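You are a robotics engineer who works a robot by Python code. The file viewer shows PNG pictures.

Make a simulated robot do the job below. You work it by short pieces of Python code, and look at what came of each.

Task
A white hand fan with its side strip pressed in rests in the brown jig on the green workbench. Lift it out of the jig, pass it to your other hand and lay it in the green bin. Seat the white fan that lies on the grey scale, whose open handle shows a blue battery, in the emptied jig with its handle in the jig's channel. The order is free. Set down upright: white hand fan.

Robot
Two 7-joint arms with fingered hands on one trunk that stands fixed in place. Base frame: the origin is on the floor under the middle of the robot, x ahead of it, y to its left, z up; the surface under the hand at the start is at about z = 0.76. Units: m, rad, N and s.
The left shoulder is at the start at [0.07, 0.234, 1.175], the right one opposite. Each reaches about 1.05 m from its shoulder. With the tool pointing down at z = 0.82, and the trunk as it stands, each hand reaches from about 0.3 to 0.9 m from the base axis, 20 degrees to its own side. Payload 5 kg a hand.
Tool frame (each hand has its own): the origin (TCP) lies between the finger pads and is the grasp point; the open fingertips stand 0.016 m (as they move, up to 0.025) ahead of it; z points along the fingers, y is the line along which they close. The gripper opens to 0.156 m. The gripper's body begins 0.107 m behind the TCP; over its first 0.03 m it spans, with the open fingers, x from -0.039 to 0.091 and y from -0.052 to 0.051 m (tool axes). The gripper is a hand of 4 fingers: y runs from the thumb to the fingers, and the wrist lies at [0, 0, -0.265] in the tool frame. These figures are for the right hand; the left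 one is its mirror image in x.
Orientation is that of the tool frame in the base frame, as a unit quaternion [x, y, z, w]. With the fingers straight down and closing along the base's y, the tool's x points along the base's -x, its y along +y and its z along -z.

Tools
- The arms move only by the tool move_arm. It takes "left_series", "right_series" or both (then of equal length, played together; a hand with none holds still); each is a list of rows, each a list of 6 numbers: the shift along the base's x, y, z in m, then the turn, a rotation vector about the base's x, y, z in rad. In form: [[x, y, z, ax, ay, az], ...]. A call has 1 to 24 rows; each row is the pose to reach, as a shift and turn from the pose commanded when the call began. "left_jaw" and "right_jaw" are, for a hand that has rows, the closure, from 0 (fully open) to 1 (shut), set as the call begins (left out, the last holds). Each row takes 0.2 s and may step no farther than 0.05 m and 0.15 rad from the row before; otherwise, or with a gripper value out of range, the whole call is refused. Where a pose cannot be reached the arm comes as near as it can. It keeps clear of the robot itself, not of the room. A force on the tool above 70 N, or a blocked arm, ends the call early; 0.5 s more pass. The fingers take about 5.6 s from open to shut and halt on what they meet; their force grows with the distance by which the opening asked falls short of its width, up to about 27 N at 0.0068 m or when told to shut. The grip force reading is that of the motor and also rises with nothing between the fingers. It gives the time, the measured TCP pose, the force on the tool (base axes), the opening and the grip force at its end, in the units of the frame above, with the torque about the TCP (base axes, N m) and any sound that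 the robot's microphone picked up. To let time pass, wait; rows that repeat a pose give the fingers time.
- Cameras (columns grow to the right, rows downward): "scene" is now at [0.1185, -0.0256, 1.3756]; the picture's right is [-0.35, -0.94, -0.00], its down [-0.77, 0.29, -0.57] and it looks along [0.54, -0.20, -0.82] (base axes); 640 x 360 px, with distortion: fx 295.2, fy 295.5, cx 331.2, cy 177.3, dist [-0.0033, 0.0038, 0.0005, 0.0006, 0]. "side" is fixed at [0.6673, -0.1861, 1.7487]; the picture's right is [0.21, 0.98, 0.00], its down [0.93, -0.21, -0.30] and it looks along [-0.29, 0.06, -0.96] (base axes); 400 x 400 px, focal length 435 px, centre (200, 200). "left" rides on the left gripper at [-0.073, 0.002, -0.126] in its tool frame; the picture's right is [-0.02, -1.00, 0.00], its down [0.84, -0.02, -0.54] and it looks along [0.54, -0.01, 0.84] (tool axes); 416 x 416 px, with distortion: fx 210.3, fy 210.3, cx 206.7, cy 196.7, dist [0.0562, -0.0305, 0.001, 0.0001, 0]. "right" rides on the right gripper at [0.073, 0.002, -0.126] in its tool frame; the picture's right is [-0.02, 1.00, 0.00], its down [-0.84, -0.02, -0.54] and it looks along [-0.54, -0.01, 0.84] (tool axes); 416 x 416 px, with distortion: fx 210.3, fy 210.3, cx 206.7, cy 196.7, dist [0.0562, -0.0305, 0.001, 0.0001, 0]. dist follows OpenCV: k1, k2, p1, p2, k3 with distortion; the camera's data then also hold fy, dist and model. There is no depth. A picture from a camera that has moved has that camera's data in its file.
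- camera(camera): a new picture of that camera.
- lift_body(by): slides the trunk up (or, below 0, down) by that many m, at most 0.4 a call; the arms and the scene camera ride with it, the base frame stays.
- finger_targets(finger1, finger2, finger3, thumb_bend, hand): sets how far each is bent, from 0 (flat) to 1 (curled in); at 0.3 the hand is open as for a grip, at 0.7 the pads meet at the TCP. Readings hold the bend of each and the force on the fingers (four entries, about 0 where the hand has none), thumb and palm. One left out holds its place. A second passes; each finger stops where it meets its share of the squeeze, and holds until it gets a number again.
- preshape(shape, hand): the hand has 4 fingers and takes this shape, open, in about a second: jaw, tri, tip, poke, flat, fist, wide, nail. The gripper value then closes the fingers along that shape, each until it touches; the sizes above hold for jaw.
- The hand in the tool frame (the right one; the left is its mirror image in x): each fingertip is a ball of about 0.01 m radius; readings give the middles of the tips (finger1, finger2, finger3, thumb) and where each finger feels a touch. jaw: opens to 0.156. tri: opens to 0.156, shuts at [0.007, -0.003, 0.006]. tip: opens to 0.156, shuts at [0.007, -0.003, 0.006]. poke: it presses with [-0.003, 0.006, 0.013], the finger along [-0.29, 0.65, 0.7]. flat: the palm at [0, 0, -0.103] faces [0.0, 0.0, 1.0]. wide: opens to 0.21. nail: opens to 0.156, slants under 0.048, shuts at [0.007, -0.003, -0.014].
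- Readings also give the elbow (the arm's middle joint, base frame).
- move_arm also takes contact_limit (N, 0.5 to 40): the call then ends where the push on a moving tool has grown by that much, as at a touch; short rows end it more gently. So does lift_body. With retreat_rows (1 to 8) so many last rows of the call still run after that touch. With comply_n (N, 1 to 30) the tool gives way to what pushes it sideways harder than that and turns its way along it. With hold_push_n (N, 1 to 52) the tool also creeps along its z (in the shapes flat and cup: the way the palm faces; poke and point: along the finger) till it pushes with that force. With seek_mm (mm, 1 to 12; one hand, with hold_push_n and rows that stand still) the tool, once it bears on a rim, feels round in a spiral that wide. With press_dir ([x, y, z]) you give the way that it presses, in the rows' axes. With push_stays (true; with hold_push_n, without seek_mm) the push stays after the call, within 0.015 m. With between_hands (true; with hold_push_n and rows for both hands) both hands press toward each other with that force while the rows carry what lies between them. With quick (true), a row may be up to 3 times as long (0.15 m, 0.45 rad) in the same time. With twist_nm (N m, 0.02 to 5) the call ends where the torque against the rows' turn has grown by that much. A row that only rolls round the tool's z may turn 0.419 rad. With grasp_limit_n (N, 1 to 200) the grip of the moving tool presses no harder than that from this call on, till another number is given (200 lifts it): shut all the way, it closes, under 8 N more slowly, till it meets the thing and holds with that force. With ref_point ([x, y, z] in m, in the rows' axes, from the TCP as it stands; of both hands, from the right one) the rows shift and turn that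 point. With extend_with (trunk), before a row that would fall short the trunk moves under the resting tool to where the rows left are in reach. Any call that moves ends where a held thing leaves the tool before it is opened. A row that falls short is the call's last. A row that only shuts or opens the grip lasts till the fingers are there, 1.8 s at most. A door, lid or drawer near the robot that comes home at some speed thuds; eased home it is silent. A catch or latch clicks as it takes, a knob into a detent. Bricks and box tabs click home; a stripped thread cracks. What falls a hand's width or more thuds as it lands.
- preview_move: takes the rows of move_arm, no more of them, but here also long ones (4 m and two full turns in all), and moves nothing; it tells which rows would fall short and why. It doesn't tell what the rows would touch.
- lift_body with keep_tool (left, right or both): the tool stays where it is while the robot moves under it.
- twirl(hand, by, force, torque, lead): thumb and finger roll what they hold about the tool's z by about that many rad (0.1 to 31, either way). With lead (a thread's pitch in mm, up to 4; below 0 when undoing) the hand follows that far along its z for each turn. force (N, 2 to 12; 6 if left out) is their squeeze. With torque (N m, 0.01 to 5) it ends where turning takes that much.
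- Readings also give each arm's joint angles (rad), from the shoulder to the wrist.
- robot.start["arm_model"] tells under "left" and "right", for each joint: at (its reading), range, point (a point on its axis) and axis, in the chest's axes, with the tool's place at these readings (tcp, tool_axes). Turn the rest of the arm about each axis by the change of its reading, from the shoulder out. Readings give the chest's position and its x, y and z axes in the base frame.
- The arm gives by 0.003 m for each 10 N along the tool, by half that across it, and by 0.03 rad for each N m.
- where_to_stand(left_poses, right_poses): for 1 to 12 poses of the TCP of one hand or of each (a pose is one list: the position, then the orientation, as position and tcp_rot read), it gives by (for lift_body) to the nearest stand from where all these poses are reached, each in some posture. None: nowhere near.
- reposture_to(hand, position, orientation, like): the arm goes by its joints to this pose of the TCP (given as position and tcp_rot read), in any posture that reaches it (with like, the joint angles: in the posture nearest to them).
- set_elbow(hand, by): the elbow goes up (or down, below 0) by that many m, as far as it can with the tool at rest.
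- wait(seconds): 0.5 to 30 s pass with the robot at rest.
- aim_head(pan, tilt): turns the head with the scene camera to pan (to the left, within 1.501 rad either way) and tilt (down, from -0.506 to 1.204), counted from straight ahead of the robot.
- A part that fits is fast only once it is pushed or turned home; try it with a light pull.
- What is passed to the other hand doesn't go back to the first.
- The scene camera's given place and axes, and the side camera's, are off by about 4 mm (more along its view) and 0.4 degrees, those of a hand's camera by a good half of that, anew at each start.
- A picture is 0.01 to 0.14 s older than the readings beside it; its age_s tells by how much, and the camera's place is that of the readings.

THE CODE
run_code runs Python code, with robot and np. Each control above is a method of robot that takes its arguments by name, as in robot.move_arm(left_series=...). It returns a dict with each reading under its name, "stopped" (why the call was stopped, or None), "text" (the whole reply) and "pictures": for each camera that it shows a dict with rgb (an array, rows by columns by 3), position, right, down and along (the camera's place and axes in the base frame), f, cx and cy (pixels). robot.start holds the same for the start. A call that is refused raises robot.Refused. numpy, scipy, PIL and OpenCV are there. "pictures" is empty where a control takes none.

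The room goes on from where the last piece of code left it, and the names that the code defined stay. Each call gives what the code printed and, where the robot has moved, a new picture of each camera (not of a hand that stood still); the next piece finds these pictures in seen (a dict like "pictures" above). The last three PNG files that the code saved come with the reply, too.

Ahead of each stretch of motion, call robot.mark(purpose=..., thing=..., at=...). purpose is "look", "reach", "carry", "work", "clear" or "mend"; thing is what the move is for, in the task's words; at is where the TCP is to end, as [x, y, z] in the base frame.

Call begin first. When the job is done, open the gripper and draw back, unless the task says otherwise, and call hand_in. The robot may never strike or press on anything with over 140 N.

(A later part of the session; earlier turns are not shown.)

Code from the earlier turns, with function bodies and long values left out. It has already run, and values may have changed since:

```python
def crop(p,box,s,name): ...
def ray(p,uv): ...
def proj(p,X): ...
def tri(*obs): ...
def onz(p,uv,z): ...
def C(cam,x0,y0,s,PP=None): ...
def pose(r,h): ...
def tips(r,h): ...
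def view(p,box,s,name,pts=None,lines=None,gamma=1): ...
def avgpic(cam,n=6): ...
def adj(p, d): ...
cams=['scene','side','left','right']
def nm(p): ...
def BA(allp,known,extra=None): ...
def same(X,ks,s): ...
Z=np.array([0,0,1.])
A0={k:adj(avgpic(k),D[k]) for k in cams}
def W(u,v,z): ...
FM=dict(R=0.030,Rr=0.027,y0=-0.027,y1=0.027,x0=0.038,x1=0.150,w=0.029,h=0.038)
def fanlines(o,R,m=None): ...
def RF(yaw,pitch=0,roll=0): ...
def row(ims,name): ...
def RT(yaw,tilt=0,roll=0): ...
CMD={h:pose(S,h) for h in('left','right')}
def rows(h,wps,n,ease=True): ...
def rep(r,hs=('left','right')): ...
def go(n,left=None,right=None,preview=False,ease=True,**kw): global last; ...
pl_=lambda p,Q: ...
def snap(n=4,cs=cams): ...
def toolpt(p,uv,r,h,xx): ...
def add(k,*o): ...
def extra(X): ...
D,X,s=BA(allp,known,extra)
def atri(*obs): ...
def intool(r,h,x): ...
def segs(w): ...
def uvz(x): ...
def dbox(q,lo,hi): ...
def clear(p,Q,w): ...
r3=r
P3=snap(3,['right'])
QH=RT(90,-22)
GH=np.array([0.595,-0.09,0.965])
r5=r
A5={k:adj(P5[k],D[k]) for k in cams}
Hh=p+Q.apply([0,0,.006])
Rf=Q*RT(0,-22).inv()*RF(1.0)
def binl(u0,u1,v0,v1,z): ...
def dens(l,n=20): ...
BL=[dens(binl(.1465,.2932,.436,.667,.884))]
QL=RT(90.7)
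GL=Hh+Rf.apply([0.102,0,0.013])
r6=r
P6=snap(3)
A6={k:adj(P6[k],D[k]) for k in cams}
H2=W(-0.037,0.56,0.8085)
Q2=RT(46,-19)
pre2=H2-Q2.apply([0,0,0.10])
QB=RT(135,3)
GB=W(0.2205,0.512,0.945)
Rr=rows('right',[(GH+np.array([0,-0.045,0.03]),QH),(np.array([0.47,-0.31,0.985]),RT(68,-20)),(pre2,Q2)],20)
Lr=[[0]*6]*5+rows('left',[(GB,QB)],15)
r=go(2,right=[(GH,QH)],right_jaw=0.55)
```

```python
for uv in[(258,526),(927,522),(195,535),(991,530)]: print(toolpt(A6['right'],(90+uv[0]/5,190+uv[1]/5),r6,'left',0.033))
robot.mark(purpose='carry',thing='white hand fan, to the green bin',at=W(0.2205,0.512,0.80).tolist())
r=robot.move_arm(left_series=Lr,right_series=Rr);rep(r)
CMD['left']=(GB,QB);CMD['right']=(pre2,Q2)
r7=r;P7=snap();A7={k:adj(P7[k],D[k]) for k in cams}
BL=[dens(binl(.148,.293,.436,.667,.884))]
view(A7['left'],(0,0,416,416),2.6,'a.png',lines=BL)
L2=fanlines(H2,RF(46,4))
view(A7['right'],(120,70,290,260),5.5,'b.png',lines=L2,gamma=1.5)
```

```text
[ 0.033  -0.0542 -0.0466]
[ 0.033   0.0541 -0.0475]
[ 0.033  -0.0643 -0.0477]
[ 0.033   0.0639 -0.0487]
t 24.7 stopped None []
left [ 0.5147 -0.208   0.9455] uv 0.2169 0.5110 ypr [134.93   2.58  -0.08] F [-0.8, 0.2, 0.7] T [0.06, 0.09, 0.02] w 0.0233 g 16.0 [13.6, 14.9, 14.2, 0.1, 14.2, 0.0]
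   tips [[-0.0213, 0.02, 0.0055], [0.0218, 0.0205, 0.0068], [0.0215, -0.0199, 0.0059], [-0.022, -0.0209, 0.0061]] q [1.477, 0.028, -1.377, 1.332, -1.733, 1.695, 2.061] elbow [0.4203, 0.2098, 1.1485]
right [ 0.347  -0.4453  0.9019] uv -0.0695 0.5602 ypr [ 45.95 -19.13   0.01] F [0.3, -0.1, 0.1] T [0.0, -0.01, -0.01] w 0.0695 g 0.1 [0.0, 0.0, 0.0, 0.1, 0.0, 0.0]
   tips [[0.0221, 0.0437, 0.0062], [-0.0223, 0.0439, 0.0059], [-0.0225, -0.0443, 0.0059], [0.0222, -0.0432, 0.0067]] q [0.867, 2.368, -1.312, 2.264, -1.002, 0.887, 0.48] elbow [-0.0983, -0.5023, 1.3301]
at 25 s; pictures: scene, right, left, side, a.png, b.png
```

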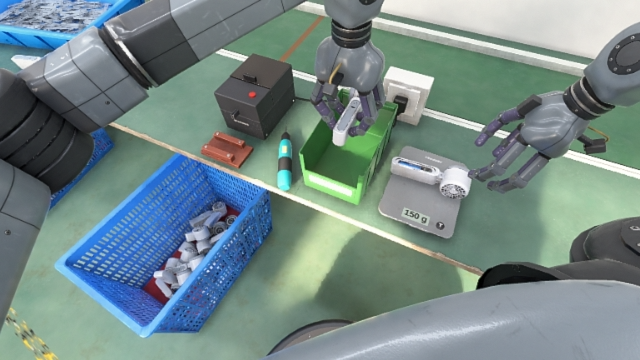

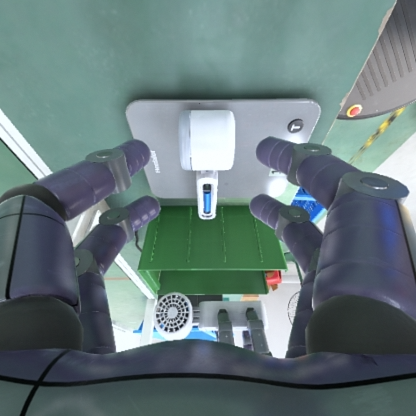

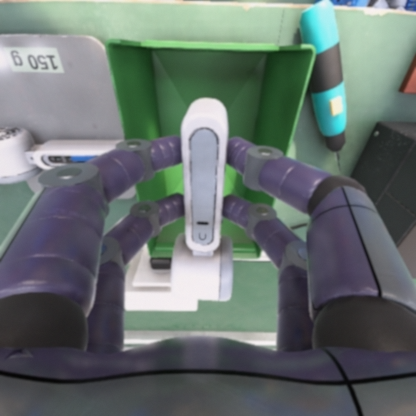

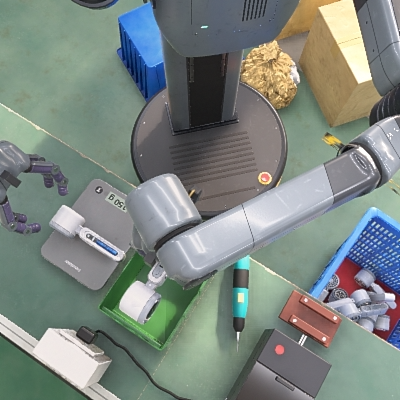

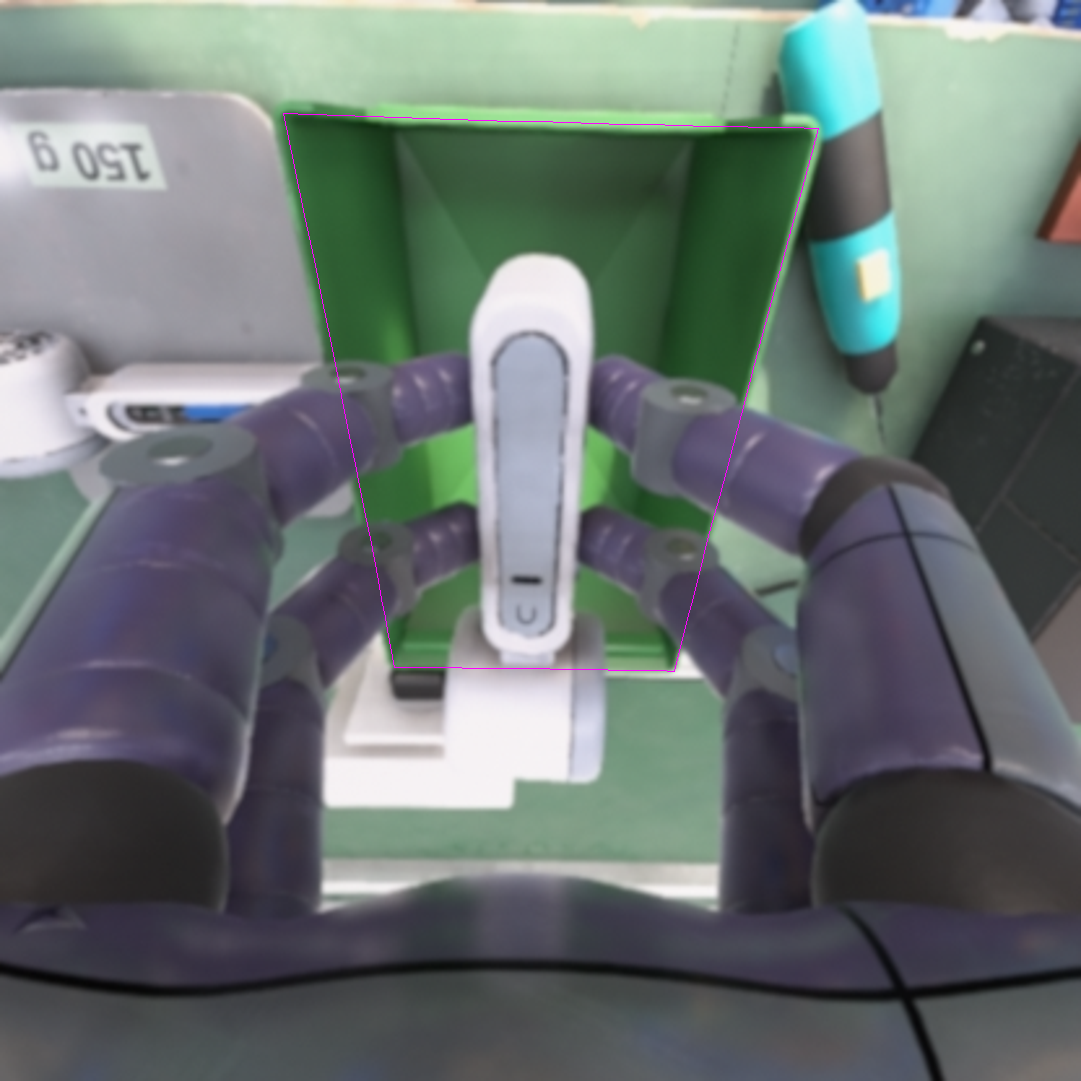

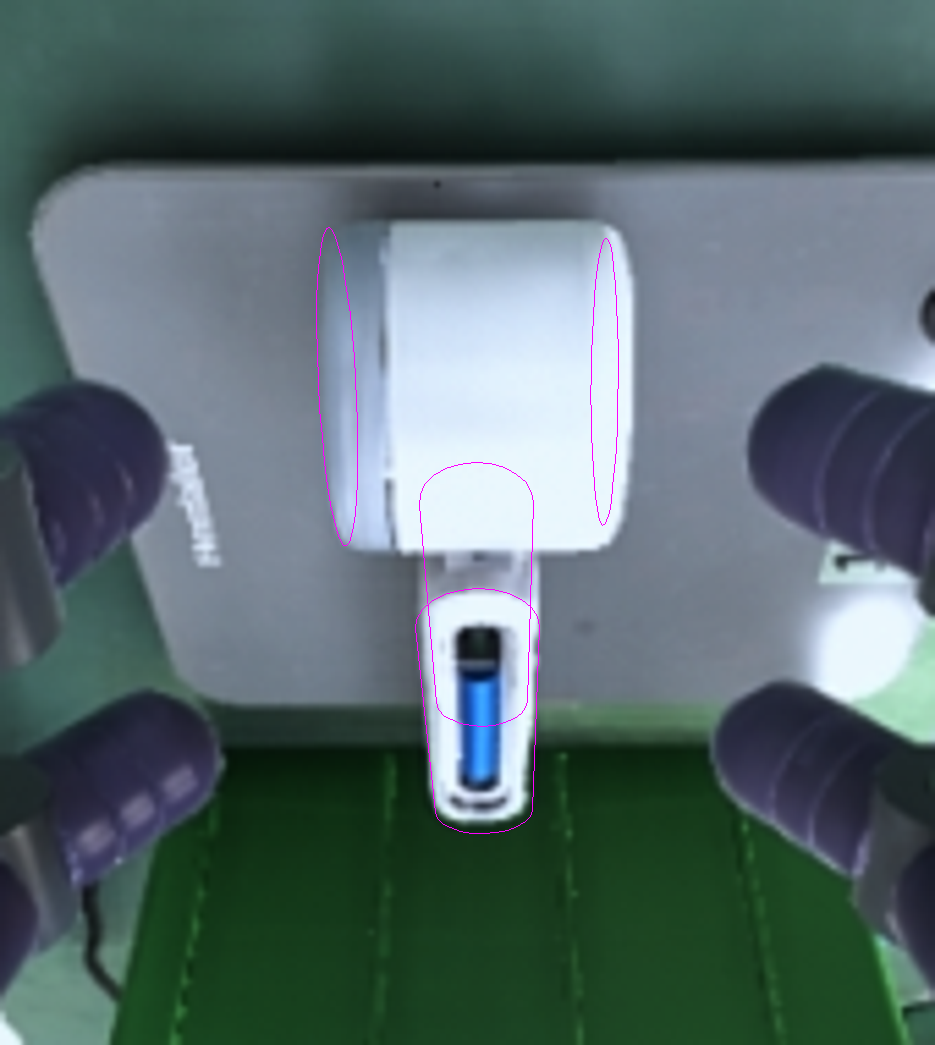

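```python
CMD['left']=pose(r7,'left');QB=RT(135,4.2)
robot.mark(purpose='carry',thing='white hand fan, into the green bin',at=W(0.2202,0.509,0.80).tolist())
r=go(7,left=[(W(0.2205,0.509,0.90),QB),(W(0.2205,0.509,0.815),QB)])
if not r['stopped']:
    r=go(8,left=[(W(0.2205,0.509,0.793),QB)],ease=False,contact_limit=2.5)
print([l for l in r['text'].split('\n') if 'touch' in l])
```

```text
t 26.9 stopped None []
left [ 0.5182 -0.2035  0.8148] uv 0.2225 0.5103 ypr [135.3    4.3    0.21] F [-0.6, 0.1, -0.1] T [0.09, 0.1, 0.01] w 0.0233 g 16.3 [13.6, 15.0, 14.3, 0.0, 14.2, 0.1]
   tips [[-0.0213, 0.02, 0.0055], [0.0218, 0.0205, 0.0068], [0.0215, -0.0199, 0.0059], [-0.022, -0.0209, 0.0061]] q [1.323, 0.073, -1.503, 1.347, -1.854, 1.496, 2.059] elbow [0.4144, 0.228, 1.0923]
right [ 0.347  -0.4453  0.9019] uv -0.0695 0.5602 ypr [ 45.95 -19.13   0.01] F [-0.1, 0.6, 0.0] T [0.01, 0.01, -0.01] w 0.0695 g 0.1 [0.0, 0.1, 0.0, 0.0, 0.0, 0.0]
   tips [[0.0221, 0.0437, 0.0062], [-0.0223, 0.0439, 0.0059], [-0.0225, -0.0443, 0.0059], [0.0222, -0.0432, 0.0067]] q [0.867, 2.368, -1.312, 2.264, -1.002, 0.887, 0.48] elbow [-0.0983, -0.5023, 1.3301]
t 29.1 stopped stopped in row 8 (left hand): the force on the tool changed by as much as was asked; the commanded pose now lies on the row's line, as far along as the tool got []
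left [ 0.5189 -0.2036  0.798 ] uv 0.2230 0.5109 ypr [135.41   4.75   0.41] F [0.3, -0.3, 1.3] T [-0.19, -0.11, 0.05] w 0.0235 g 16.1 [14.6, 16.0, 16.8, 0.1, 14.3, 0.0]
   tips [[-0.0213, 0.02, 0.0055], [0.0218, 0.0191, 0.0055], [0.0219, -0.0206, 0.0066], [-0.022, -0.0209, 0.0061]] q [1.304, 0.075, -1.517, 1.344, -1.871, 1.466, 2.059] elbow [0.41, 0.2274, 1.0852]
right [ 0.3467 -0.445   0.9021] uv -0.0695 0.5598 ypr [ 45.95 -19.13   0.01] F [0.7, 0.5, 0.3] T [-0.03, 0.02, 0.02] w 0.0695 g 0.1 [0.0, 0.0, 0.0, 0.0, 0.0, 0.0]
   tips [[0.0221, 0.0437, 0.0062], [-0.0223, 0.0439, 0.0059], [-0.0225, -0.0443, 0.0059], [0.0222, -0.0432, 0.0067]] q [0.867, 2.368, -1.312, 2.264, -1.002, 0.887, 0.48] elbow [-0.0983, -0.5023, 1.3301]
['left_touch: [[-0.0221, 0.0133, 0.0045], [0.0222, 0.0138, 0.0053], [0.0219, -0.0141, 0.0058], [-0.0228, -0.0137, 0.0056]]']
at 29 s; pictures: scene, left, side
```

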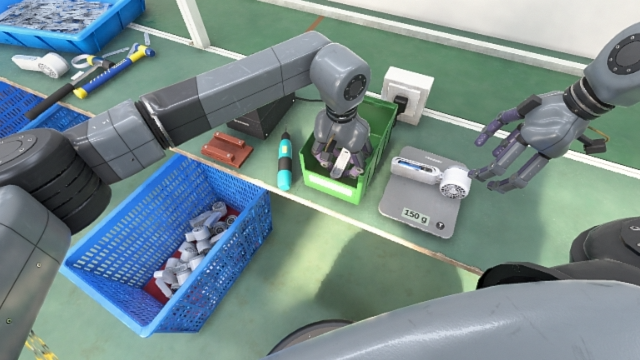

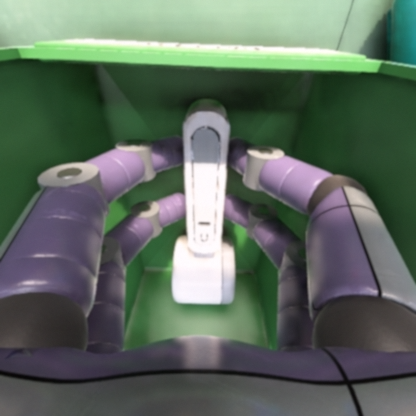

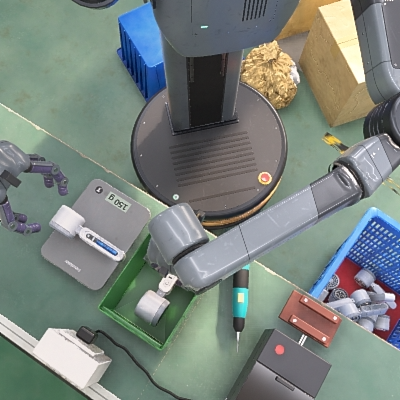

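```python
p,Q=CMD['left'];pa=p+W(-0.0012,0,0)
robot.mark(purpose='clear',thing='white hand fan in the green bin',at=(pa+Z*0.13).tolist())
r=go(3,left=[(pa,Q)],left_jaw=0.78)
print([l for l in r['text'].split('\n') if 'touch' in l])
if max(r['left_finger forces'])<1.0:
    r=go(7,left=[(pa+W(-0.0008,0,0.125),Q)])
r8=r;P8=snap();A8={k:adj(P8[k],D[k]) for k in cams}
FM.update(w=0.0265,x1=0.152,h=0.037,y0=-0.0265,y1=0.0265)
H2=W(-0.0372,0.5582,0.808)
L2=fanlines(H2,RF(45.3,4.5))
row([view(A8['right'],(160,90,260,230),6,None,lines=L2,gamma=1.5),view(A8['scene'],(385,140,480,210),8,None,lines=L2,gamma=2)],'a.png')
row([view(A7['left'],(0,110,140,200),6,None,lines=L2,gamma=1.5),view(A8['side'],(40,195,135,275),7,None,lines=L2,gamma=2)],'b.png')
```

```text
t 31.7 stopped None []
left [ 0.5155 -0.2034  0.7942] uv 0.2207 0.5083 ypr [135.3    4.3    0.21] F [0.4, 0.0, -0.5] T [0.01, 0.01, -0.02] w 0.0334 g 0.1 [0.1, 0.1, 0.1, 0.0, 0.1, 0.0]
   tips [[-0.0218, 0.0257, 0.006], [0.0223, 0.0239, 0.0056], [0.0223, -0.0266, 0.0054], [-0.0215, -0.0258, 0.0061]] q [1.304, 0.068, -1.518, 1.339, -1.871, 1.47, 2.059] elbow [0.4117, 0.2239, 1.0822]
right [ 0.3469 -0.4452  0.902 ] uv -0.0695 0.5601 ypr [ 45.95 -19.13   0.01] F [0.0, 0.1, -0.7] T [0.02, -0.02, 0.02] w 0.0695 g 0.1 [0.0, 0.1, 0.0, 0.0, 0.0, 0.0]
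   tips [[0.0221, 0.0437, 0.0062], [-0.0223, 0.0439, 0.0059], [-0.0225, -0.0443, 0.0059], [0.0222, -0.0432, 0.0067]] q [0.867, 2.368, -1.312, 2.264, -1.002, 0.887, 0.48] elbow [-0.0983, -0.5023, 1.3301]
[]
t 33.5 stopped None []
left [ 0.5175 -0.2052  0.9207] uv 0.2208 0.5110 ypr [135.3    4.41   0.17] F [-0.6, -0.1, -0.6] T [-0.01, 0.0, 0.02] w 0.0349 g 0.0 [0.1, 0.1, 0.1, 0.1, 0.0, 0.0]
   tips [[-0.0225, 0.0262, 0.0063], [0.0227, 0.0266, 0.0056], [0.0223, -0.0266, 0.0054], [-0.0223, -0.0272, 0.0063]] q [1.445, 0.065, -1.401, 1.375, -1.761, 1.632, 2.077] elbow [0.421, 0.2221, 1.1345]
right [ 0.3469 -0.4451  0.902 ] uv -0.0694 0.5600 ypr [ 45.95 -19.13   0.01] F [-0.3, 0.2, -0.1] T [-0.01, 0.01, -0.01] w 0.0695 g 0.0 [0.1, 0.0, 0.1, 0.0, 0.0, 0.0]
   tips [[0.0221, 0.0437, 0.0062], [-0.0223, 0.0439, 0.0059], [-0.0225, -0.0443, 0.0059], [0.0222, -0.0432, 0.0067]] q [0.867, 2.368, -1.312, 2.264, -1.002, 0.887, 0.48] elbow [-0.0983, -0.5023, 1.3301]
at 33 s; pictures: scene, left, side, a.png, b.png
```

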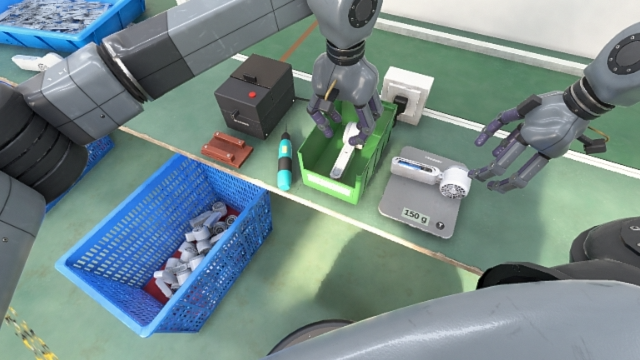

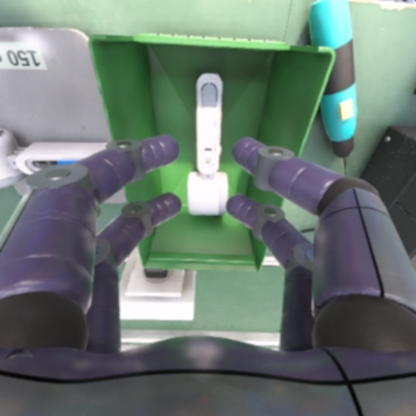

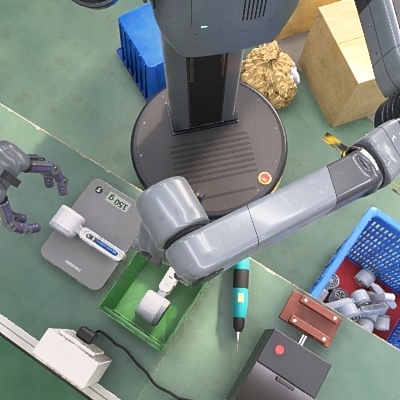

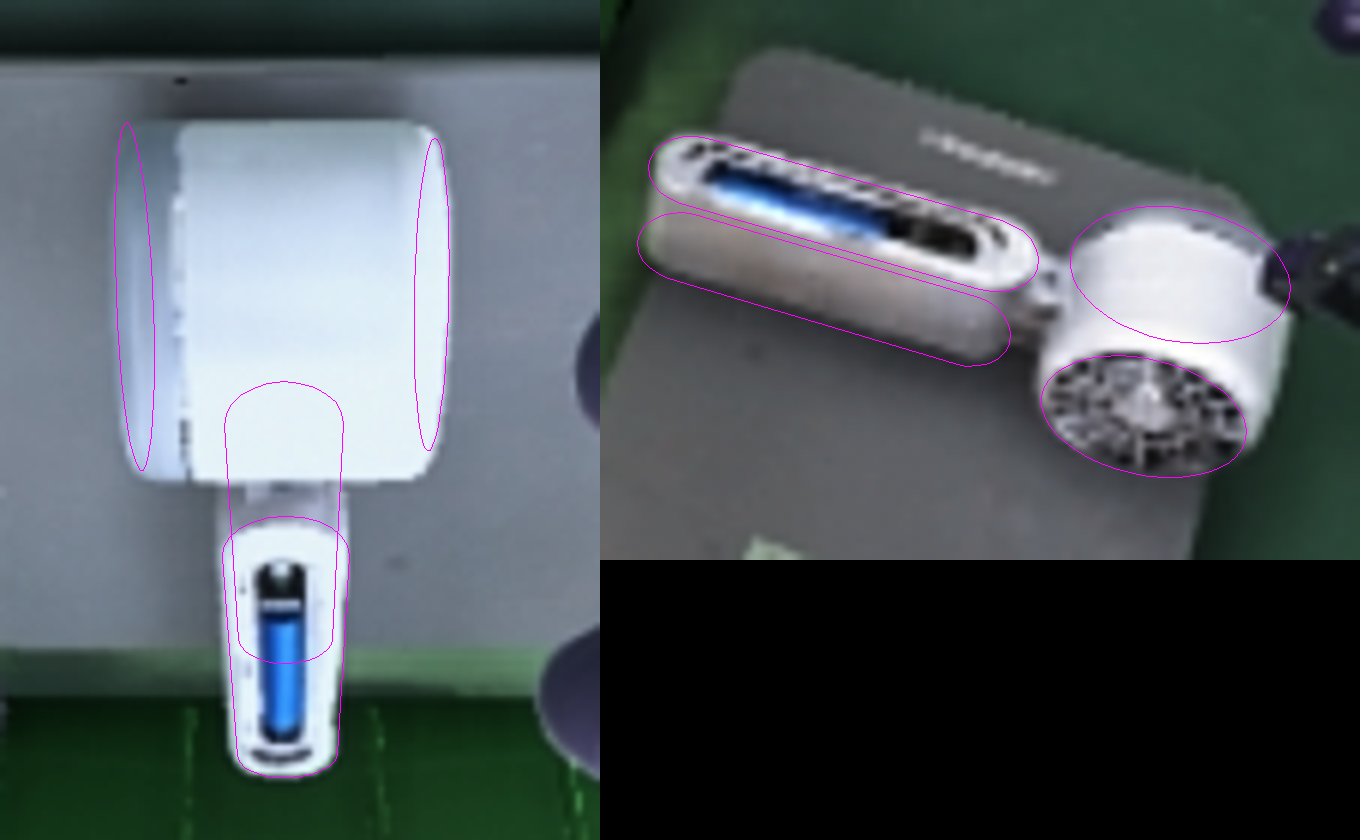

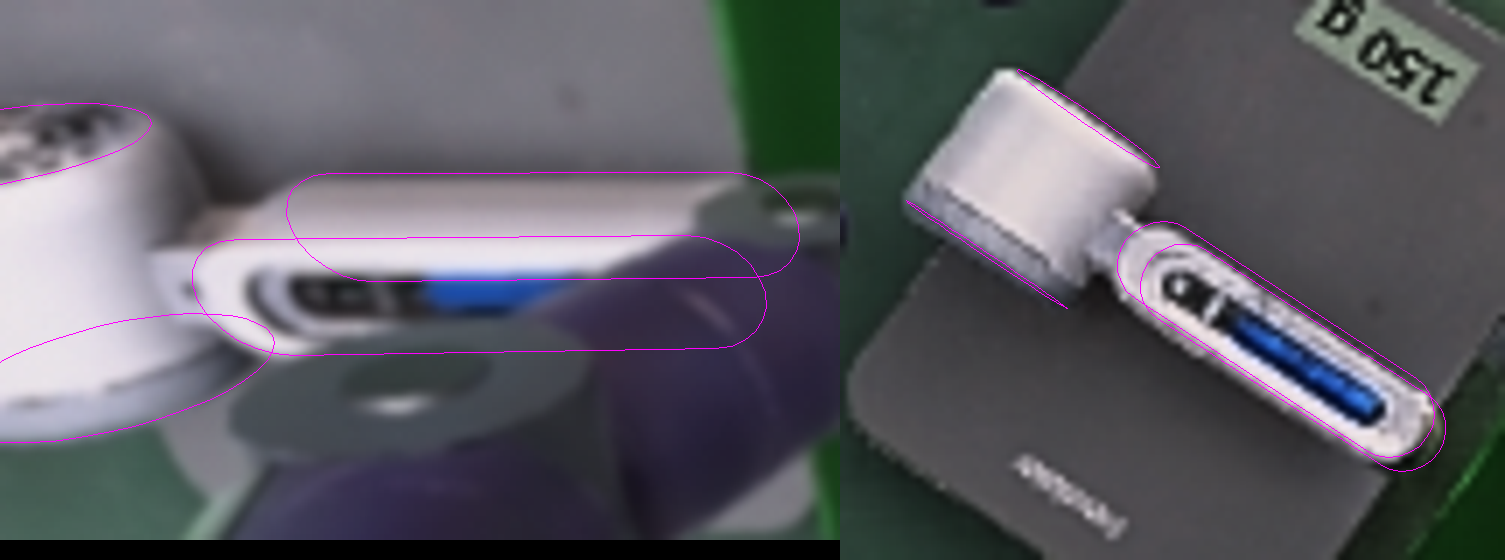

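```python
view(A8['left'],(0,0,416,416),2.6,'a.png',lines=BL)
row([view(A0['scene'],(285,75,425,215),5,None,lines=BL),view(A8['scene'],(285,75,425,215),5,None,lines=BL)],'b.png')
print(r8['chest position'],r8['chest axes'],P8['scene']['position'])
```

```text
[0.0001, -0.0007, 1.1745] [[1.0, 0.0, 0.0], [0.0, 1.0, 0.0002], [0.0, -0.0002, 1.0]] [ 0.1183 -0.0257  1.3756]
at 33 s; pictures: a.png, b.png
```

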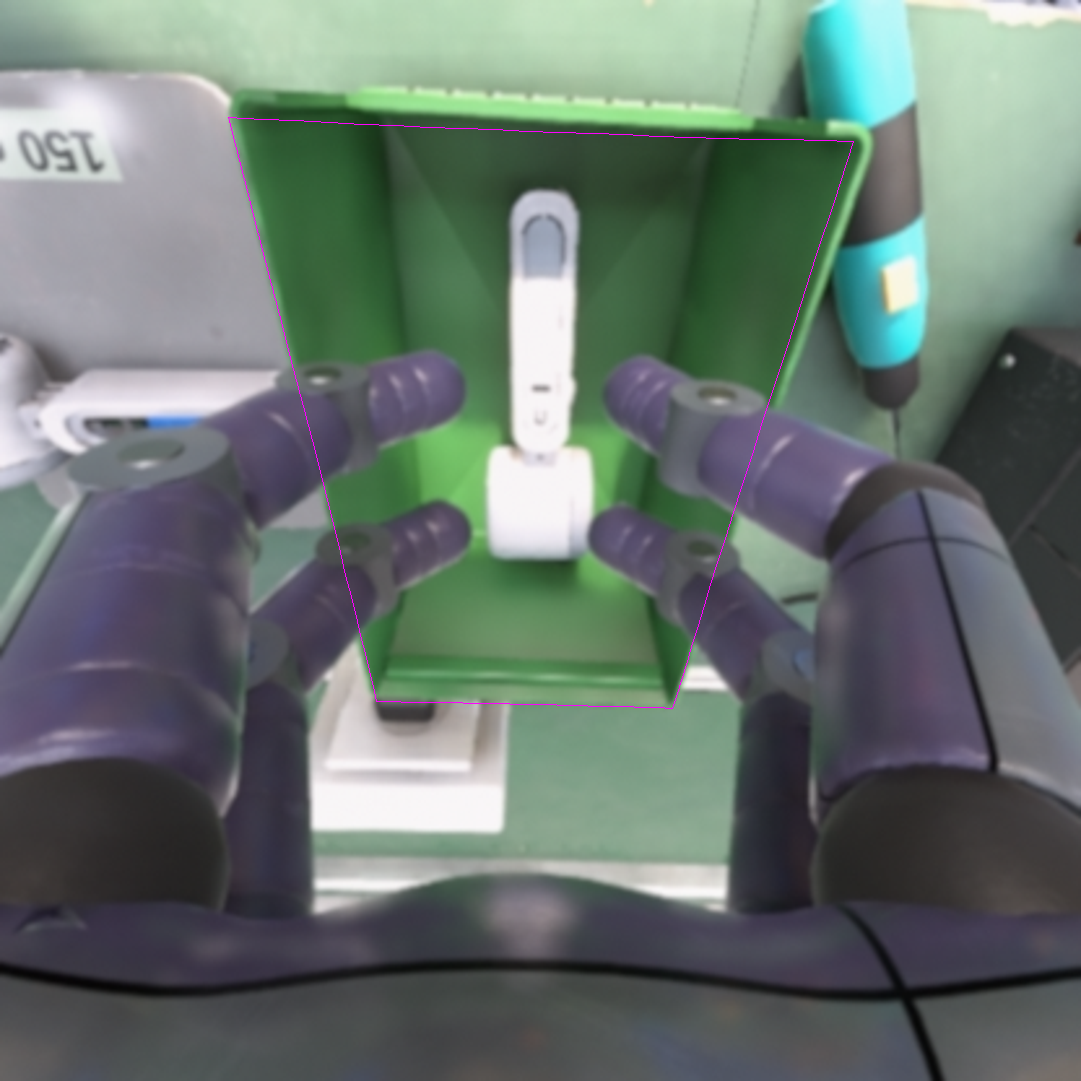

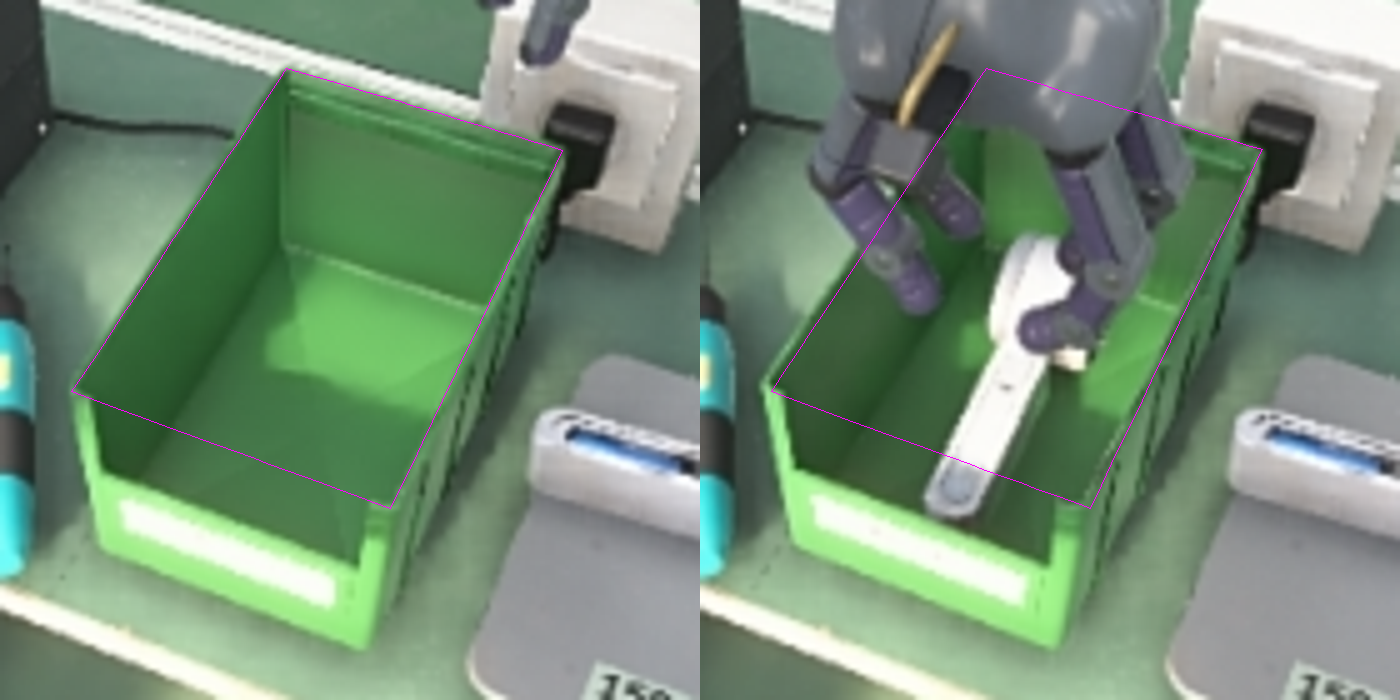

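```python
CMD['left']=pose(r8,'left')
Q2=RT(45.3,-17.5);G2=H2-Q2.apply([0,0,.006])
robot.mark(purpose='reach',thing='white fan on the grey scale',at=G2.tolist())
Lr=rows('left',[(np.array([0.53,-0.14,0.975]),RT(131,3)),(np.array([0.59,0.23,1.02]),RT(115))],16)
Rr=rows('right',[(G2,Q2)],16)
r=robot.move_arm(left_series=Lr,right_series=Rr,left_jaw=0.0);rep(r)
CMD['left']=pose(r,'left');CMD['right']=(G2,Q2)
r9=r;P9=snap(3,['right'])
print(uvz(G2[None]))
row([view(adj(P9['right'],D['right']),(100,110,310,290),3.5,None,tips(r,'right'),lines=L2),view(adj(P3['right'],D['right']),(100,110,310,290),3.5,None,tips(r3,'right'))],'a.png')
```

```text
t 37.1 stopped None []
left [0.5886 0.2334 1.0202] uv 0.5812 0.2512 ypr [114.5    0.12   0.19] F [-0.3, -0.1, -0.1] T [-0.02, 0.02, -0.02] w 0.1557 g 0.0 [0.1, 0.0, 0.1, 0.1, 0.1, 0.1]
   tips [[-0.0218, 0.0882, 0.0058], [0.022, 0.0886, 0.006], [0.0221, -0.0885, 0.0065], [-0.0215, -0.0869, 0.0071]] q [1.532, 0.997, -1.279, 1.66, -1.566, 1.833, 1.091] elbow [0.2873, 0.5134, 1.1744]
right [ 0.3678 -0.4222  0.8124] uv -0.0385 0.5586 ypr [ 45.59 -17.63   0.08] F [0.2, 0.9, -0.2] T [0.04, -0.03, 0.02] w 0.0695 g 0.1 [0.0, 0.1, 0.0, 0.0, 0.0, 0.1]
   tips [[0.0221, 0.0437, 0.0062], [-0.0223, 0.0439, 0.0059], [-0.0225, -0.0443, 0.0059], [0.0222, -0.0432, 0.0067]] q [0.7, 2.15, -1.318, 2.213, -1.178, 0.691, 0.651] elbow [-0.0312, -0.5444, 1.3087]
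[[-0.039   0.5582  0.8137]]
at 37 s; pictures: scene, right, left, side, a.png
```

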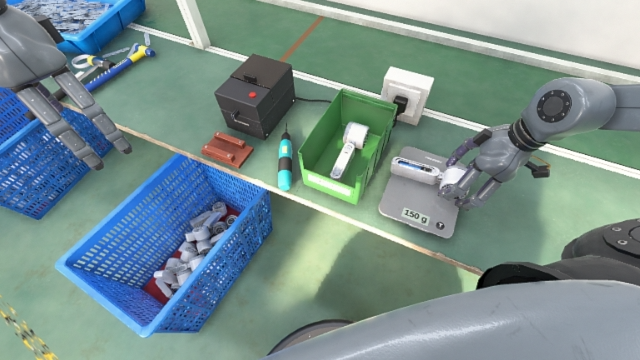

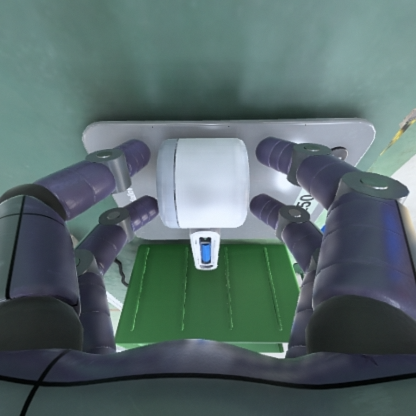

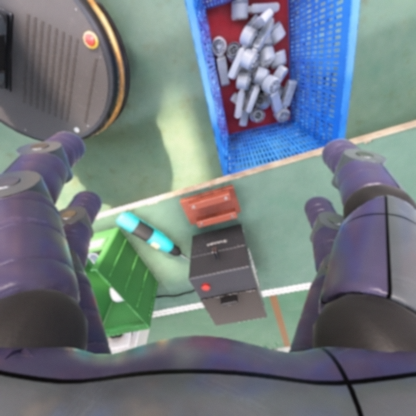

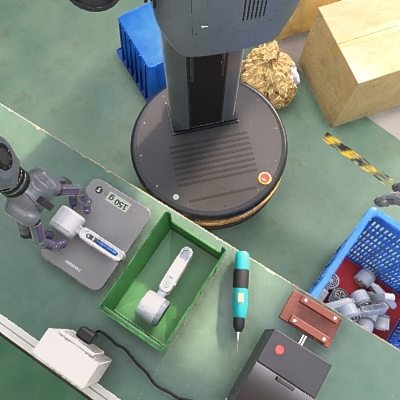

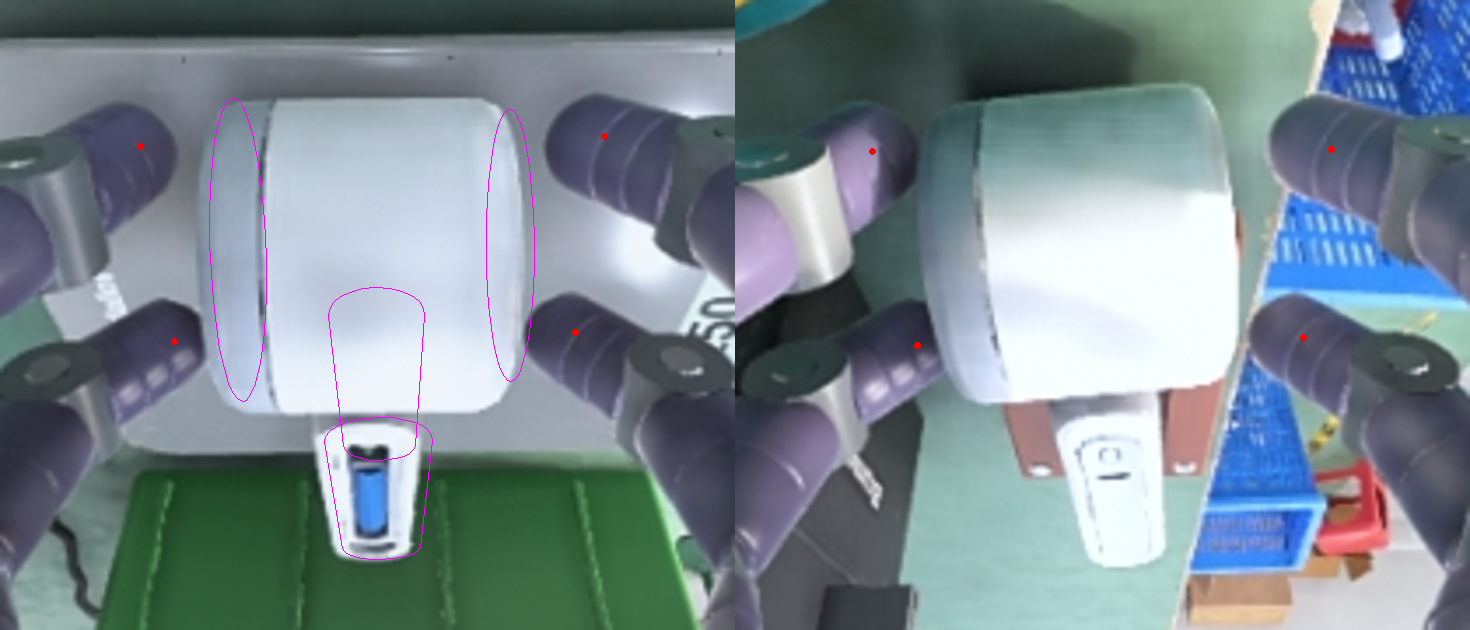

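```python
r=go(5,right=[(G2,Q2)],right_jaw=1.0,grasp_limit_n=18)
print([l for l in r['text'].split('\n') if 'touch' in l])
QJ=RT(45,-22)
wpJ=[(G2+W(-0.003,0,0.07),Q2),(W(0.0,0.55,0.95),RT(45,-20)),(W(0.2,0.49,0.965),QJ),(W(0.385,0.445,0.94),QJ),(W(0.42,0.4448,0.88),QJ),(W(0.429,0.4448,0.835),QJ)]
go(24,right=wpJ,preview=True)
Rr=np.array(rows('right',wpJ,24));print(uvz(G2+Rr[:,:3]))
```

```text
t 39.0 stopped None []
left [0.5888 0.2329 1.0202] uv 0.5810 0.2517 ypr [114.59   0.06   0.1 ] F [0.2, 0.0, -0.1] T [0.02, 0.01, 0.04] w 0.1557 g 0.1 [0.0, 0.1, 0.0, 0.0, 0.1, 0.0]
   tips [[-0.0218, 0.0882, 0.0058], [0.022, 0.0886, 0.006], [0.0221, -0.0885, 0.0065], [-0.0215, -0.0869, 0.0071]] q [1.534, 0.995, -1.279, 1.66, -1.567, 1.833, 1.093] elbow [0.2873, 0.5134, 1.1744]
right [ 0.3677 -0.4223  0.8119] uv -0.0386 0.5586 ypr [ 45.57 -17.57   0.23] F [0.1, 0.5, -0.1] T [-0.04, 0.04, 0.03] w 0.0495 g 18.2 [15.2, 16.2, 15.3, 0.1, 16.3, 0.1]
   tips [[0.0225, 0.034, 0.0056], [-0.0213, 0.0333, 0.0056], [-0.022, -0.0342, 0.0059], [0.0219, -0.0329, 0.0052]] q [0.698, 2.15, -1.316, 2.213, -1.18, 0.693, 0.653] elbow [-0.0297, -0.545, 1.3081]
['right_touch: [[0.0219, 0.027, 0.0061], [-0.0217, 0.0266, 0.0065], [-0.0213, -0.0274, 0.0058], [0.0224, -0.0275, 0.0062]]']
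every row is in reach
right fingertips at the last pose, as now bent (base frame): [[0.58, 0.0, 0.82], [0.61, 0.028, 0.837], [0.657, -0.019, 0.837], [0.628, -0.047, 0.82]]
[[-0.0404  0.5582  0.8276]
 [-0.0414  0.5582  0.8451]
 [-0.0419  0.5582  0.8653]
 [-0.0418  0.5582  0.8874]
 [-0.0329  0.5566  0.9149]
 [-0.014   0.553   0.9412]
 [ 0.0074  0.5482  0.9516]
 [ 0.0332  0.5412  0.9558]
 [ 0.0645  0.5316  0.9593]
 [ 0.0999  0.5204  0.962 ]
 [ 0.1373  0.5086  0.9638]
 [ 0.1748  0.4972  0.9648]
 [ 0.2103  0.4872  0.9649]
 [ 0.2472  0.4769  0.9635]
 [ 0.2848  0.4665  0.9604]
 [ 0.3202  0.4574  0.9559]
 [ 0.3511  0.4503  0.9501]
 [ 0.3759  0.446   0.9434]
 [ 0.3943  0.4445  0.9327]
 [ 0.409   0.4446  0.9089]
 [ 0.4187  0.4448  0.8843]
 [ 0.4241  0.4448  0.865 ]
 [ 0.4275  0.4448  0.8483]
 [ 0.429   0.4448  0.835 ]]
at 39 s; pictures: scene, right, side
```

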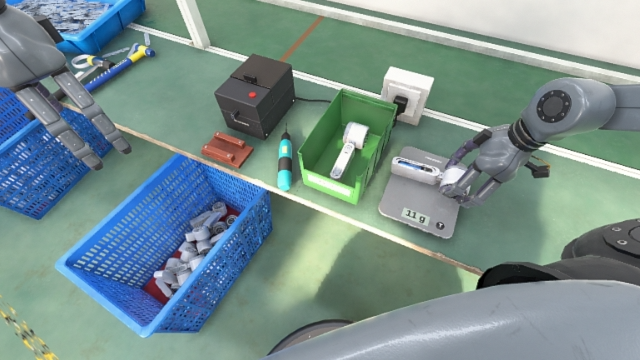

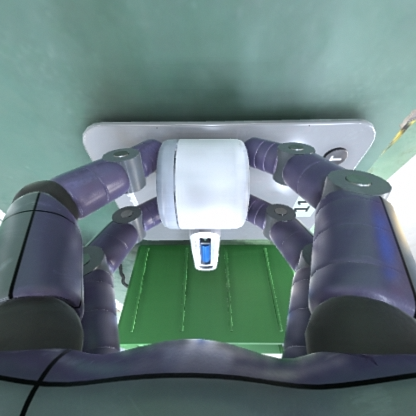

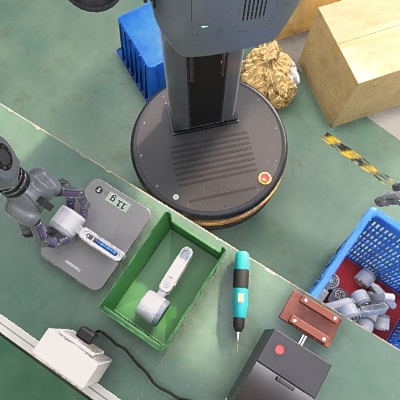

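```python
robot.mark(purpose='carry',thing='white fan with the blue battery, to the brown jig',at=W(0.4365,0.4448,0.801).tolist())
r=go(24,right=wpJ)
r10=r;P10=snap();A10={k:adj(P10[k],D[k]) for k in cams}
p,Q=pose(r,'right');Hh=p+Q.apply([-0.0008,0,.0045]);Rf=Q*RT(0,-22).inv()
L=fanlines(Hh,Rf)
JL=[dens(binl(.485,.574,.4135,.428,.79)),dens(binl(.485,.574,.4613,.476,.79))]
view(A10['right'],(130,110,290,300),5.5,'a.png',lines=L+JL,gamma=1.3)
row([view(A10['side'],(252,265,360,360),7,None,lines=L+JL,gamma=1.3),view(A10['left'],(130,150,260,260),6,None,lines=L)],'b.png')
```

```text
t 44.9 stopped None []
left [0.5883 0.2312 1.0213] uv 0.5795 0.2525 ypr [114.59   0.06   0.1 ] F [-0.6, -0.2, 0.3] T [-0.01, 0.01, 0.0] w 0.1557 g 0.0 [0.0, 0.0, 0.0, 0.0, 0.1, 0.0]
   tips [[-0.0218, 0.0882, 0.0058], [0.022, 0.0886, 0.006], [0.0221, -0.0885, 0.0065], [-0.0215, -0.0869, 0.0071]] q [1.534, 0.993, -1.278, 1.66, -1.566, 1.834, 1.093] elbow [0.289, 0.5089, 1.1747]
right [ 0.6185 -0.0103  0.8323] uv 0.4301 0.4446 ypr [ 45.13 -21.75   0.08] F [0.1, 0.4, -2.1] T [-0.02, 0.03, -0.02] w 0.0495 g 17.3 [15.5, 16.1, 15.4, 0.0, 16.2, 0.0]
   tips [[0.0225, 0.034, 0.0056], [-0.0213, 0.0333, 0.0056], [-0.022, -0.0342, 0.0059], [0.0219, -0.0329, 0.0052]] q [0.824, 0.618, -0.878, 1.754, -2.155, 1.459, 1.628] elbow [0.3045, -0.4186, 0.9852]
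at 45 s; pictures: scene, right, side, a.png, b.png
```

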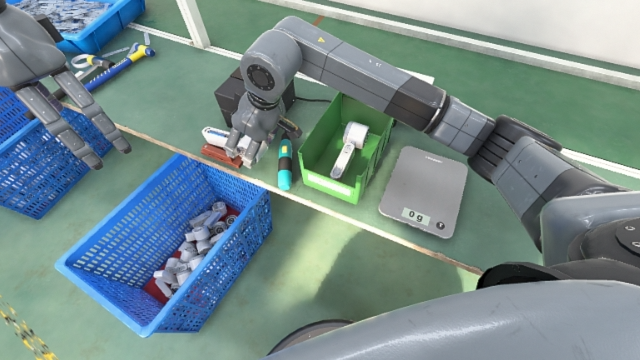

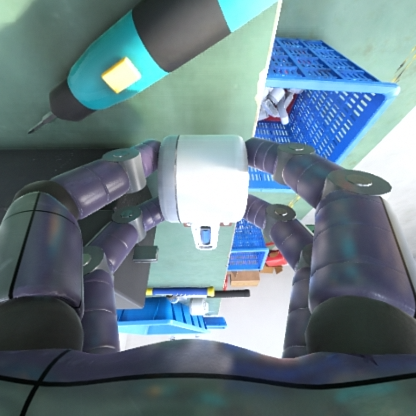

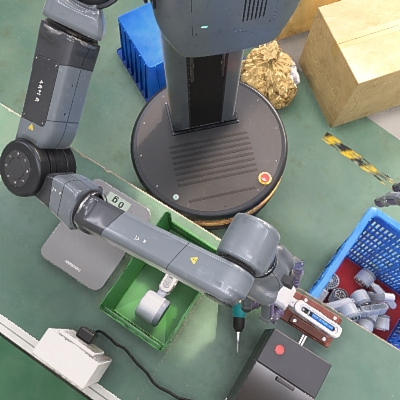

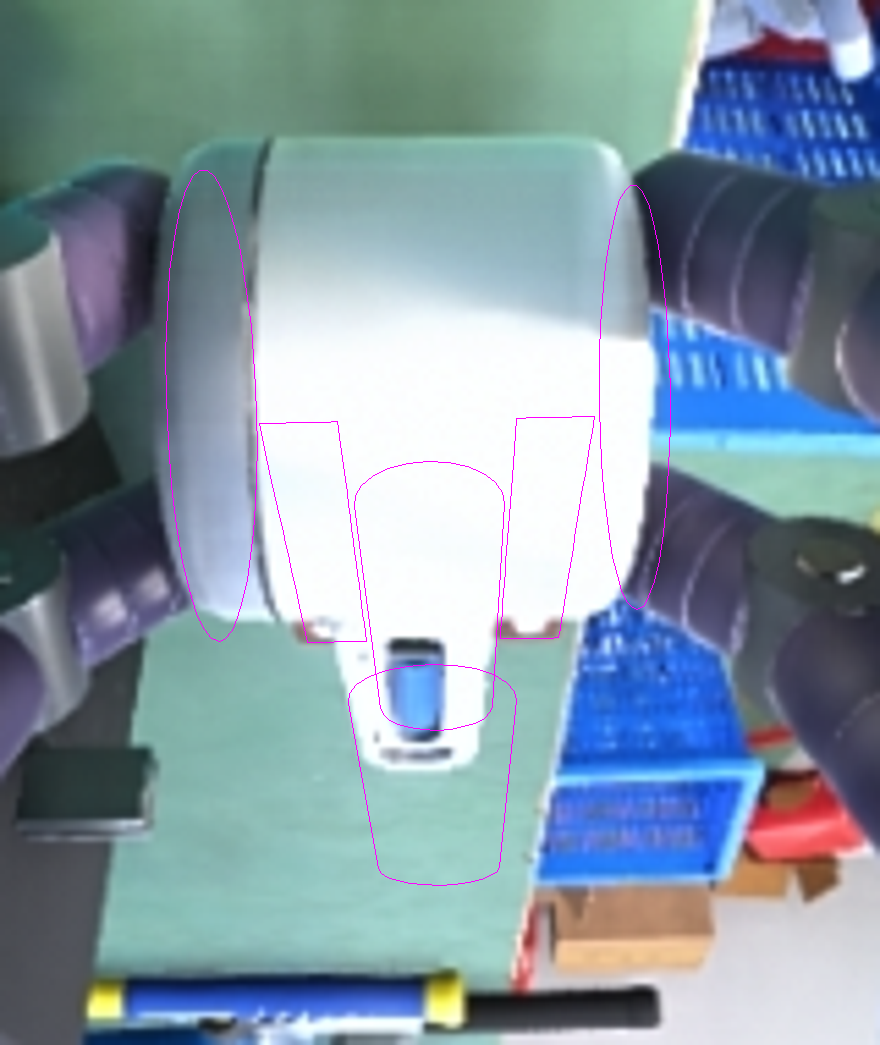

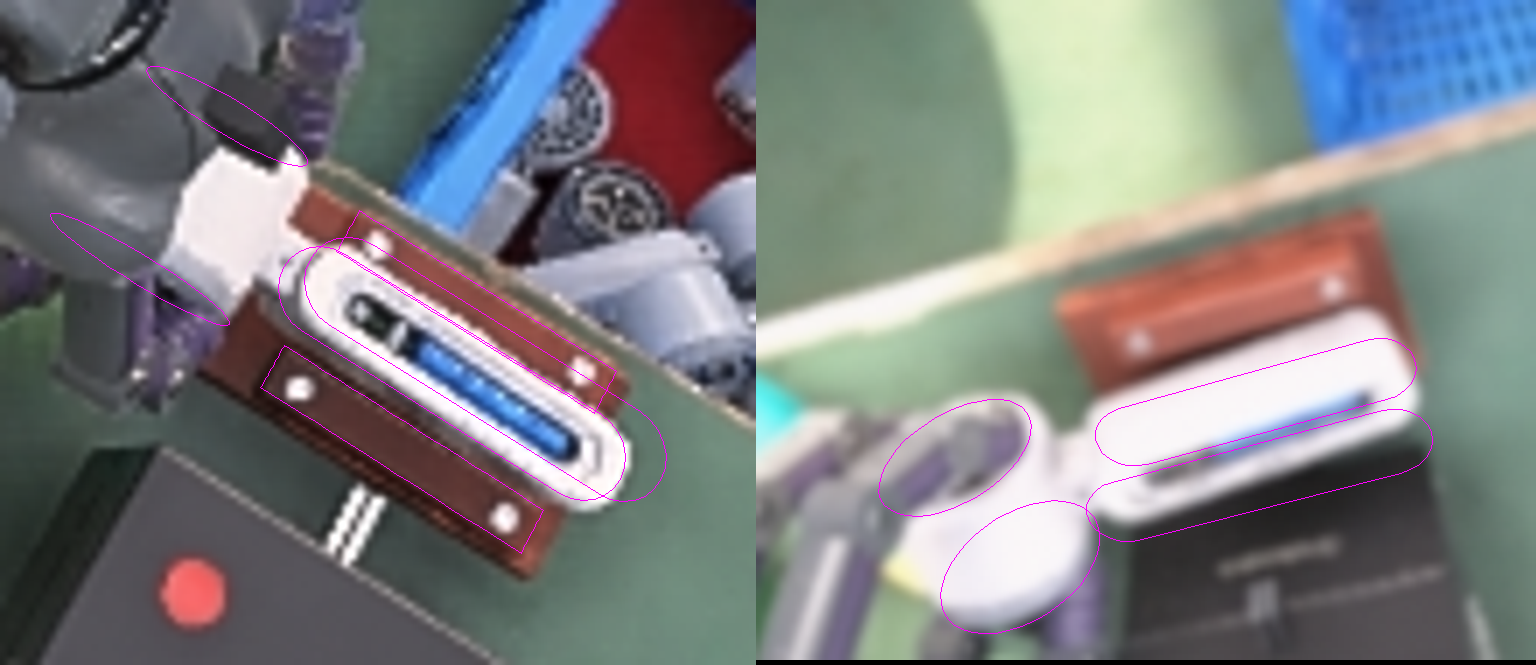

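```python
print([l for l in r10['text'].split('\n') if 'touch' in l])
Hh=p+Q.apply([0.0012,-0.001,.0062]);Rf=Q*RT(0,-22).inv()*RF(-0.9,8)
print(uvz(Hh[None]),uvz(Hh+Rf.apply([[.05,0,-.0185],[.14,0,-.0185]])))
L=fanlines(Hh,Rf)
row([view(A10['right'],(130,110,290,270),5,None,lines=L+JL,gamma=1.5),view(A10['scene'],(190,110,280,185),8,None,lines=L+JL,gamma=1.5)],'a.png')
row([view(A10['side'],(252,265,360,360),7,None,lines=L+JL,gamma=1.3),view(A10['left'],(130,150,260,260),6,None,lines=L)],'b.png')
```

```text
['right_touch: [[0.0226, 0.027, 0.0063], [-0.0218, 0.0273, 0.0068], [-0.0218, -0.0272, 0.0058], [0.0214, -0.0273, 0.0066]]']
[[0.4312 0.4456 0.8261]] [[0.4781 0.4462 0.8006]
 [0.5671 0.4473 0.7877]]
at 45 s; pictures: a.png, b.png
```

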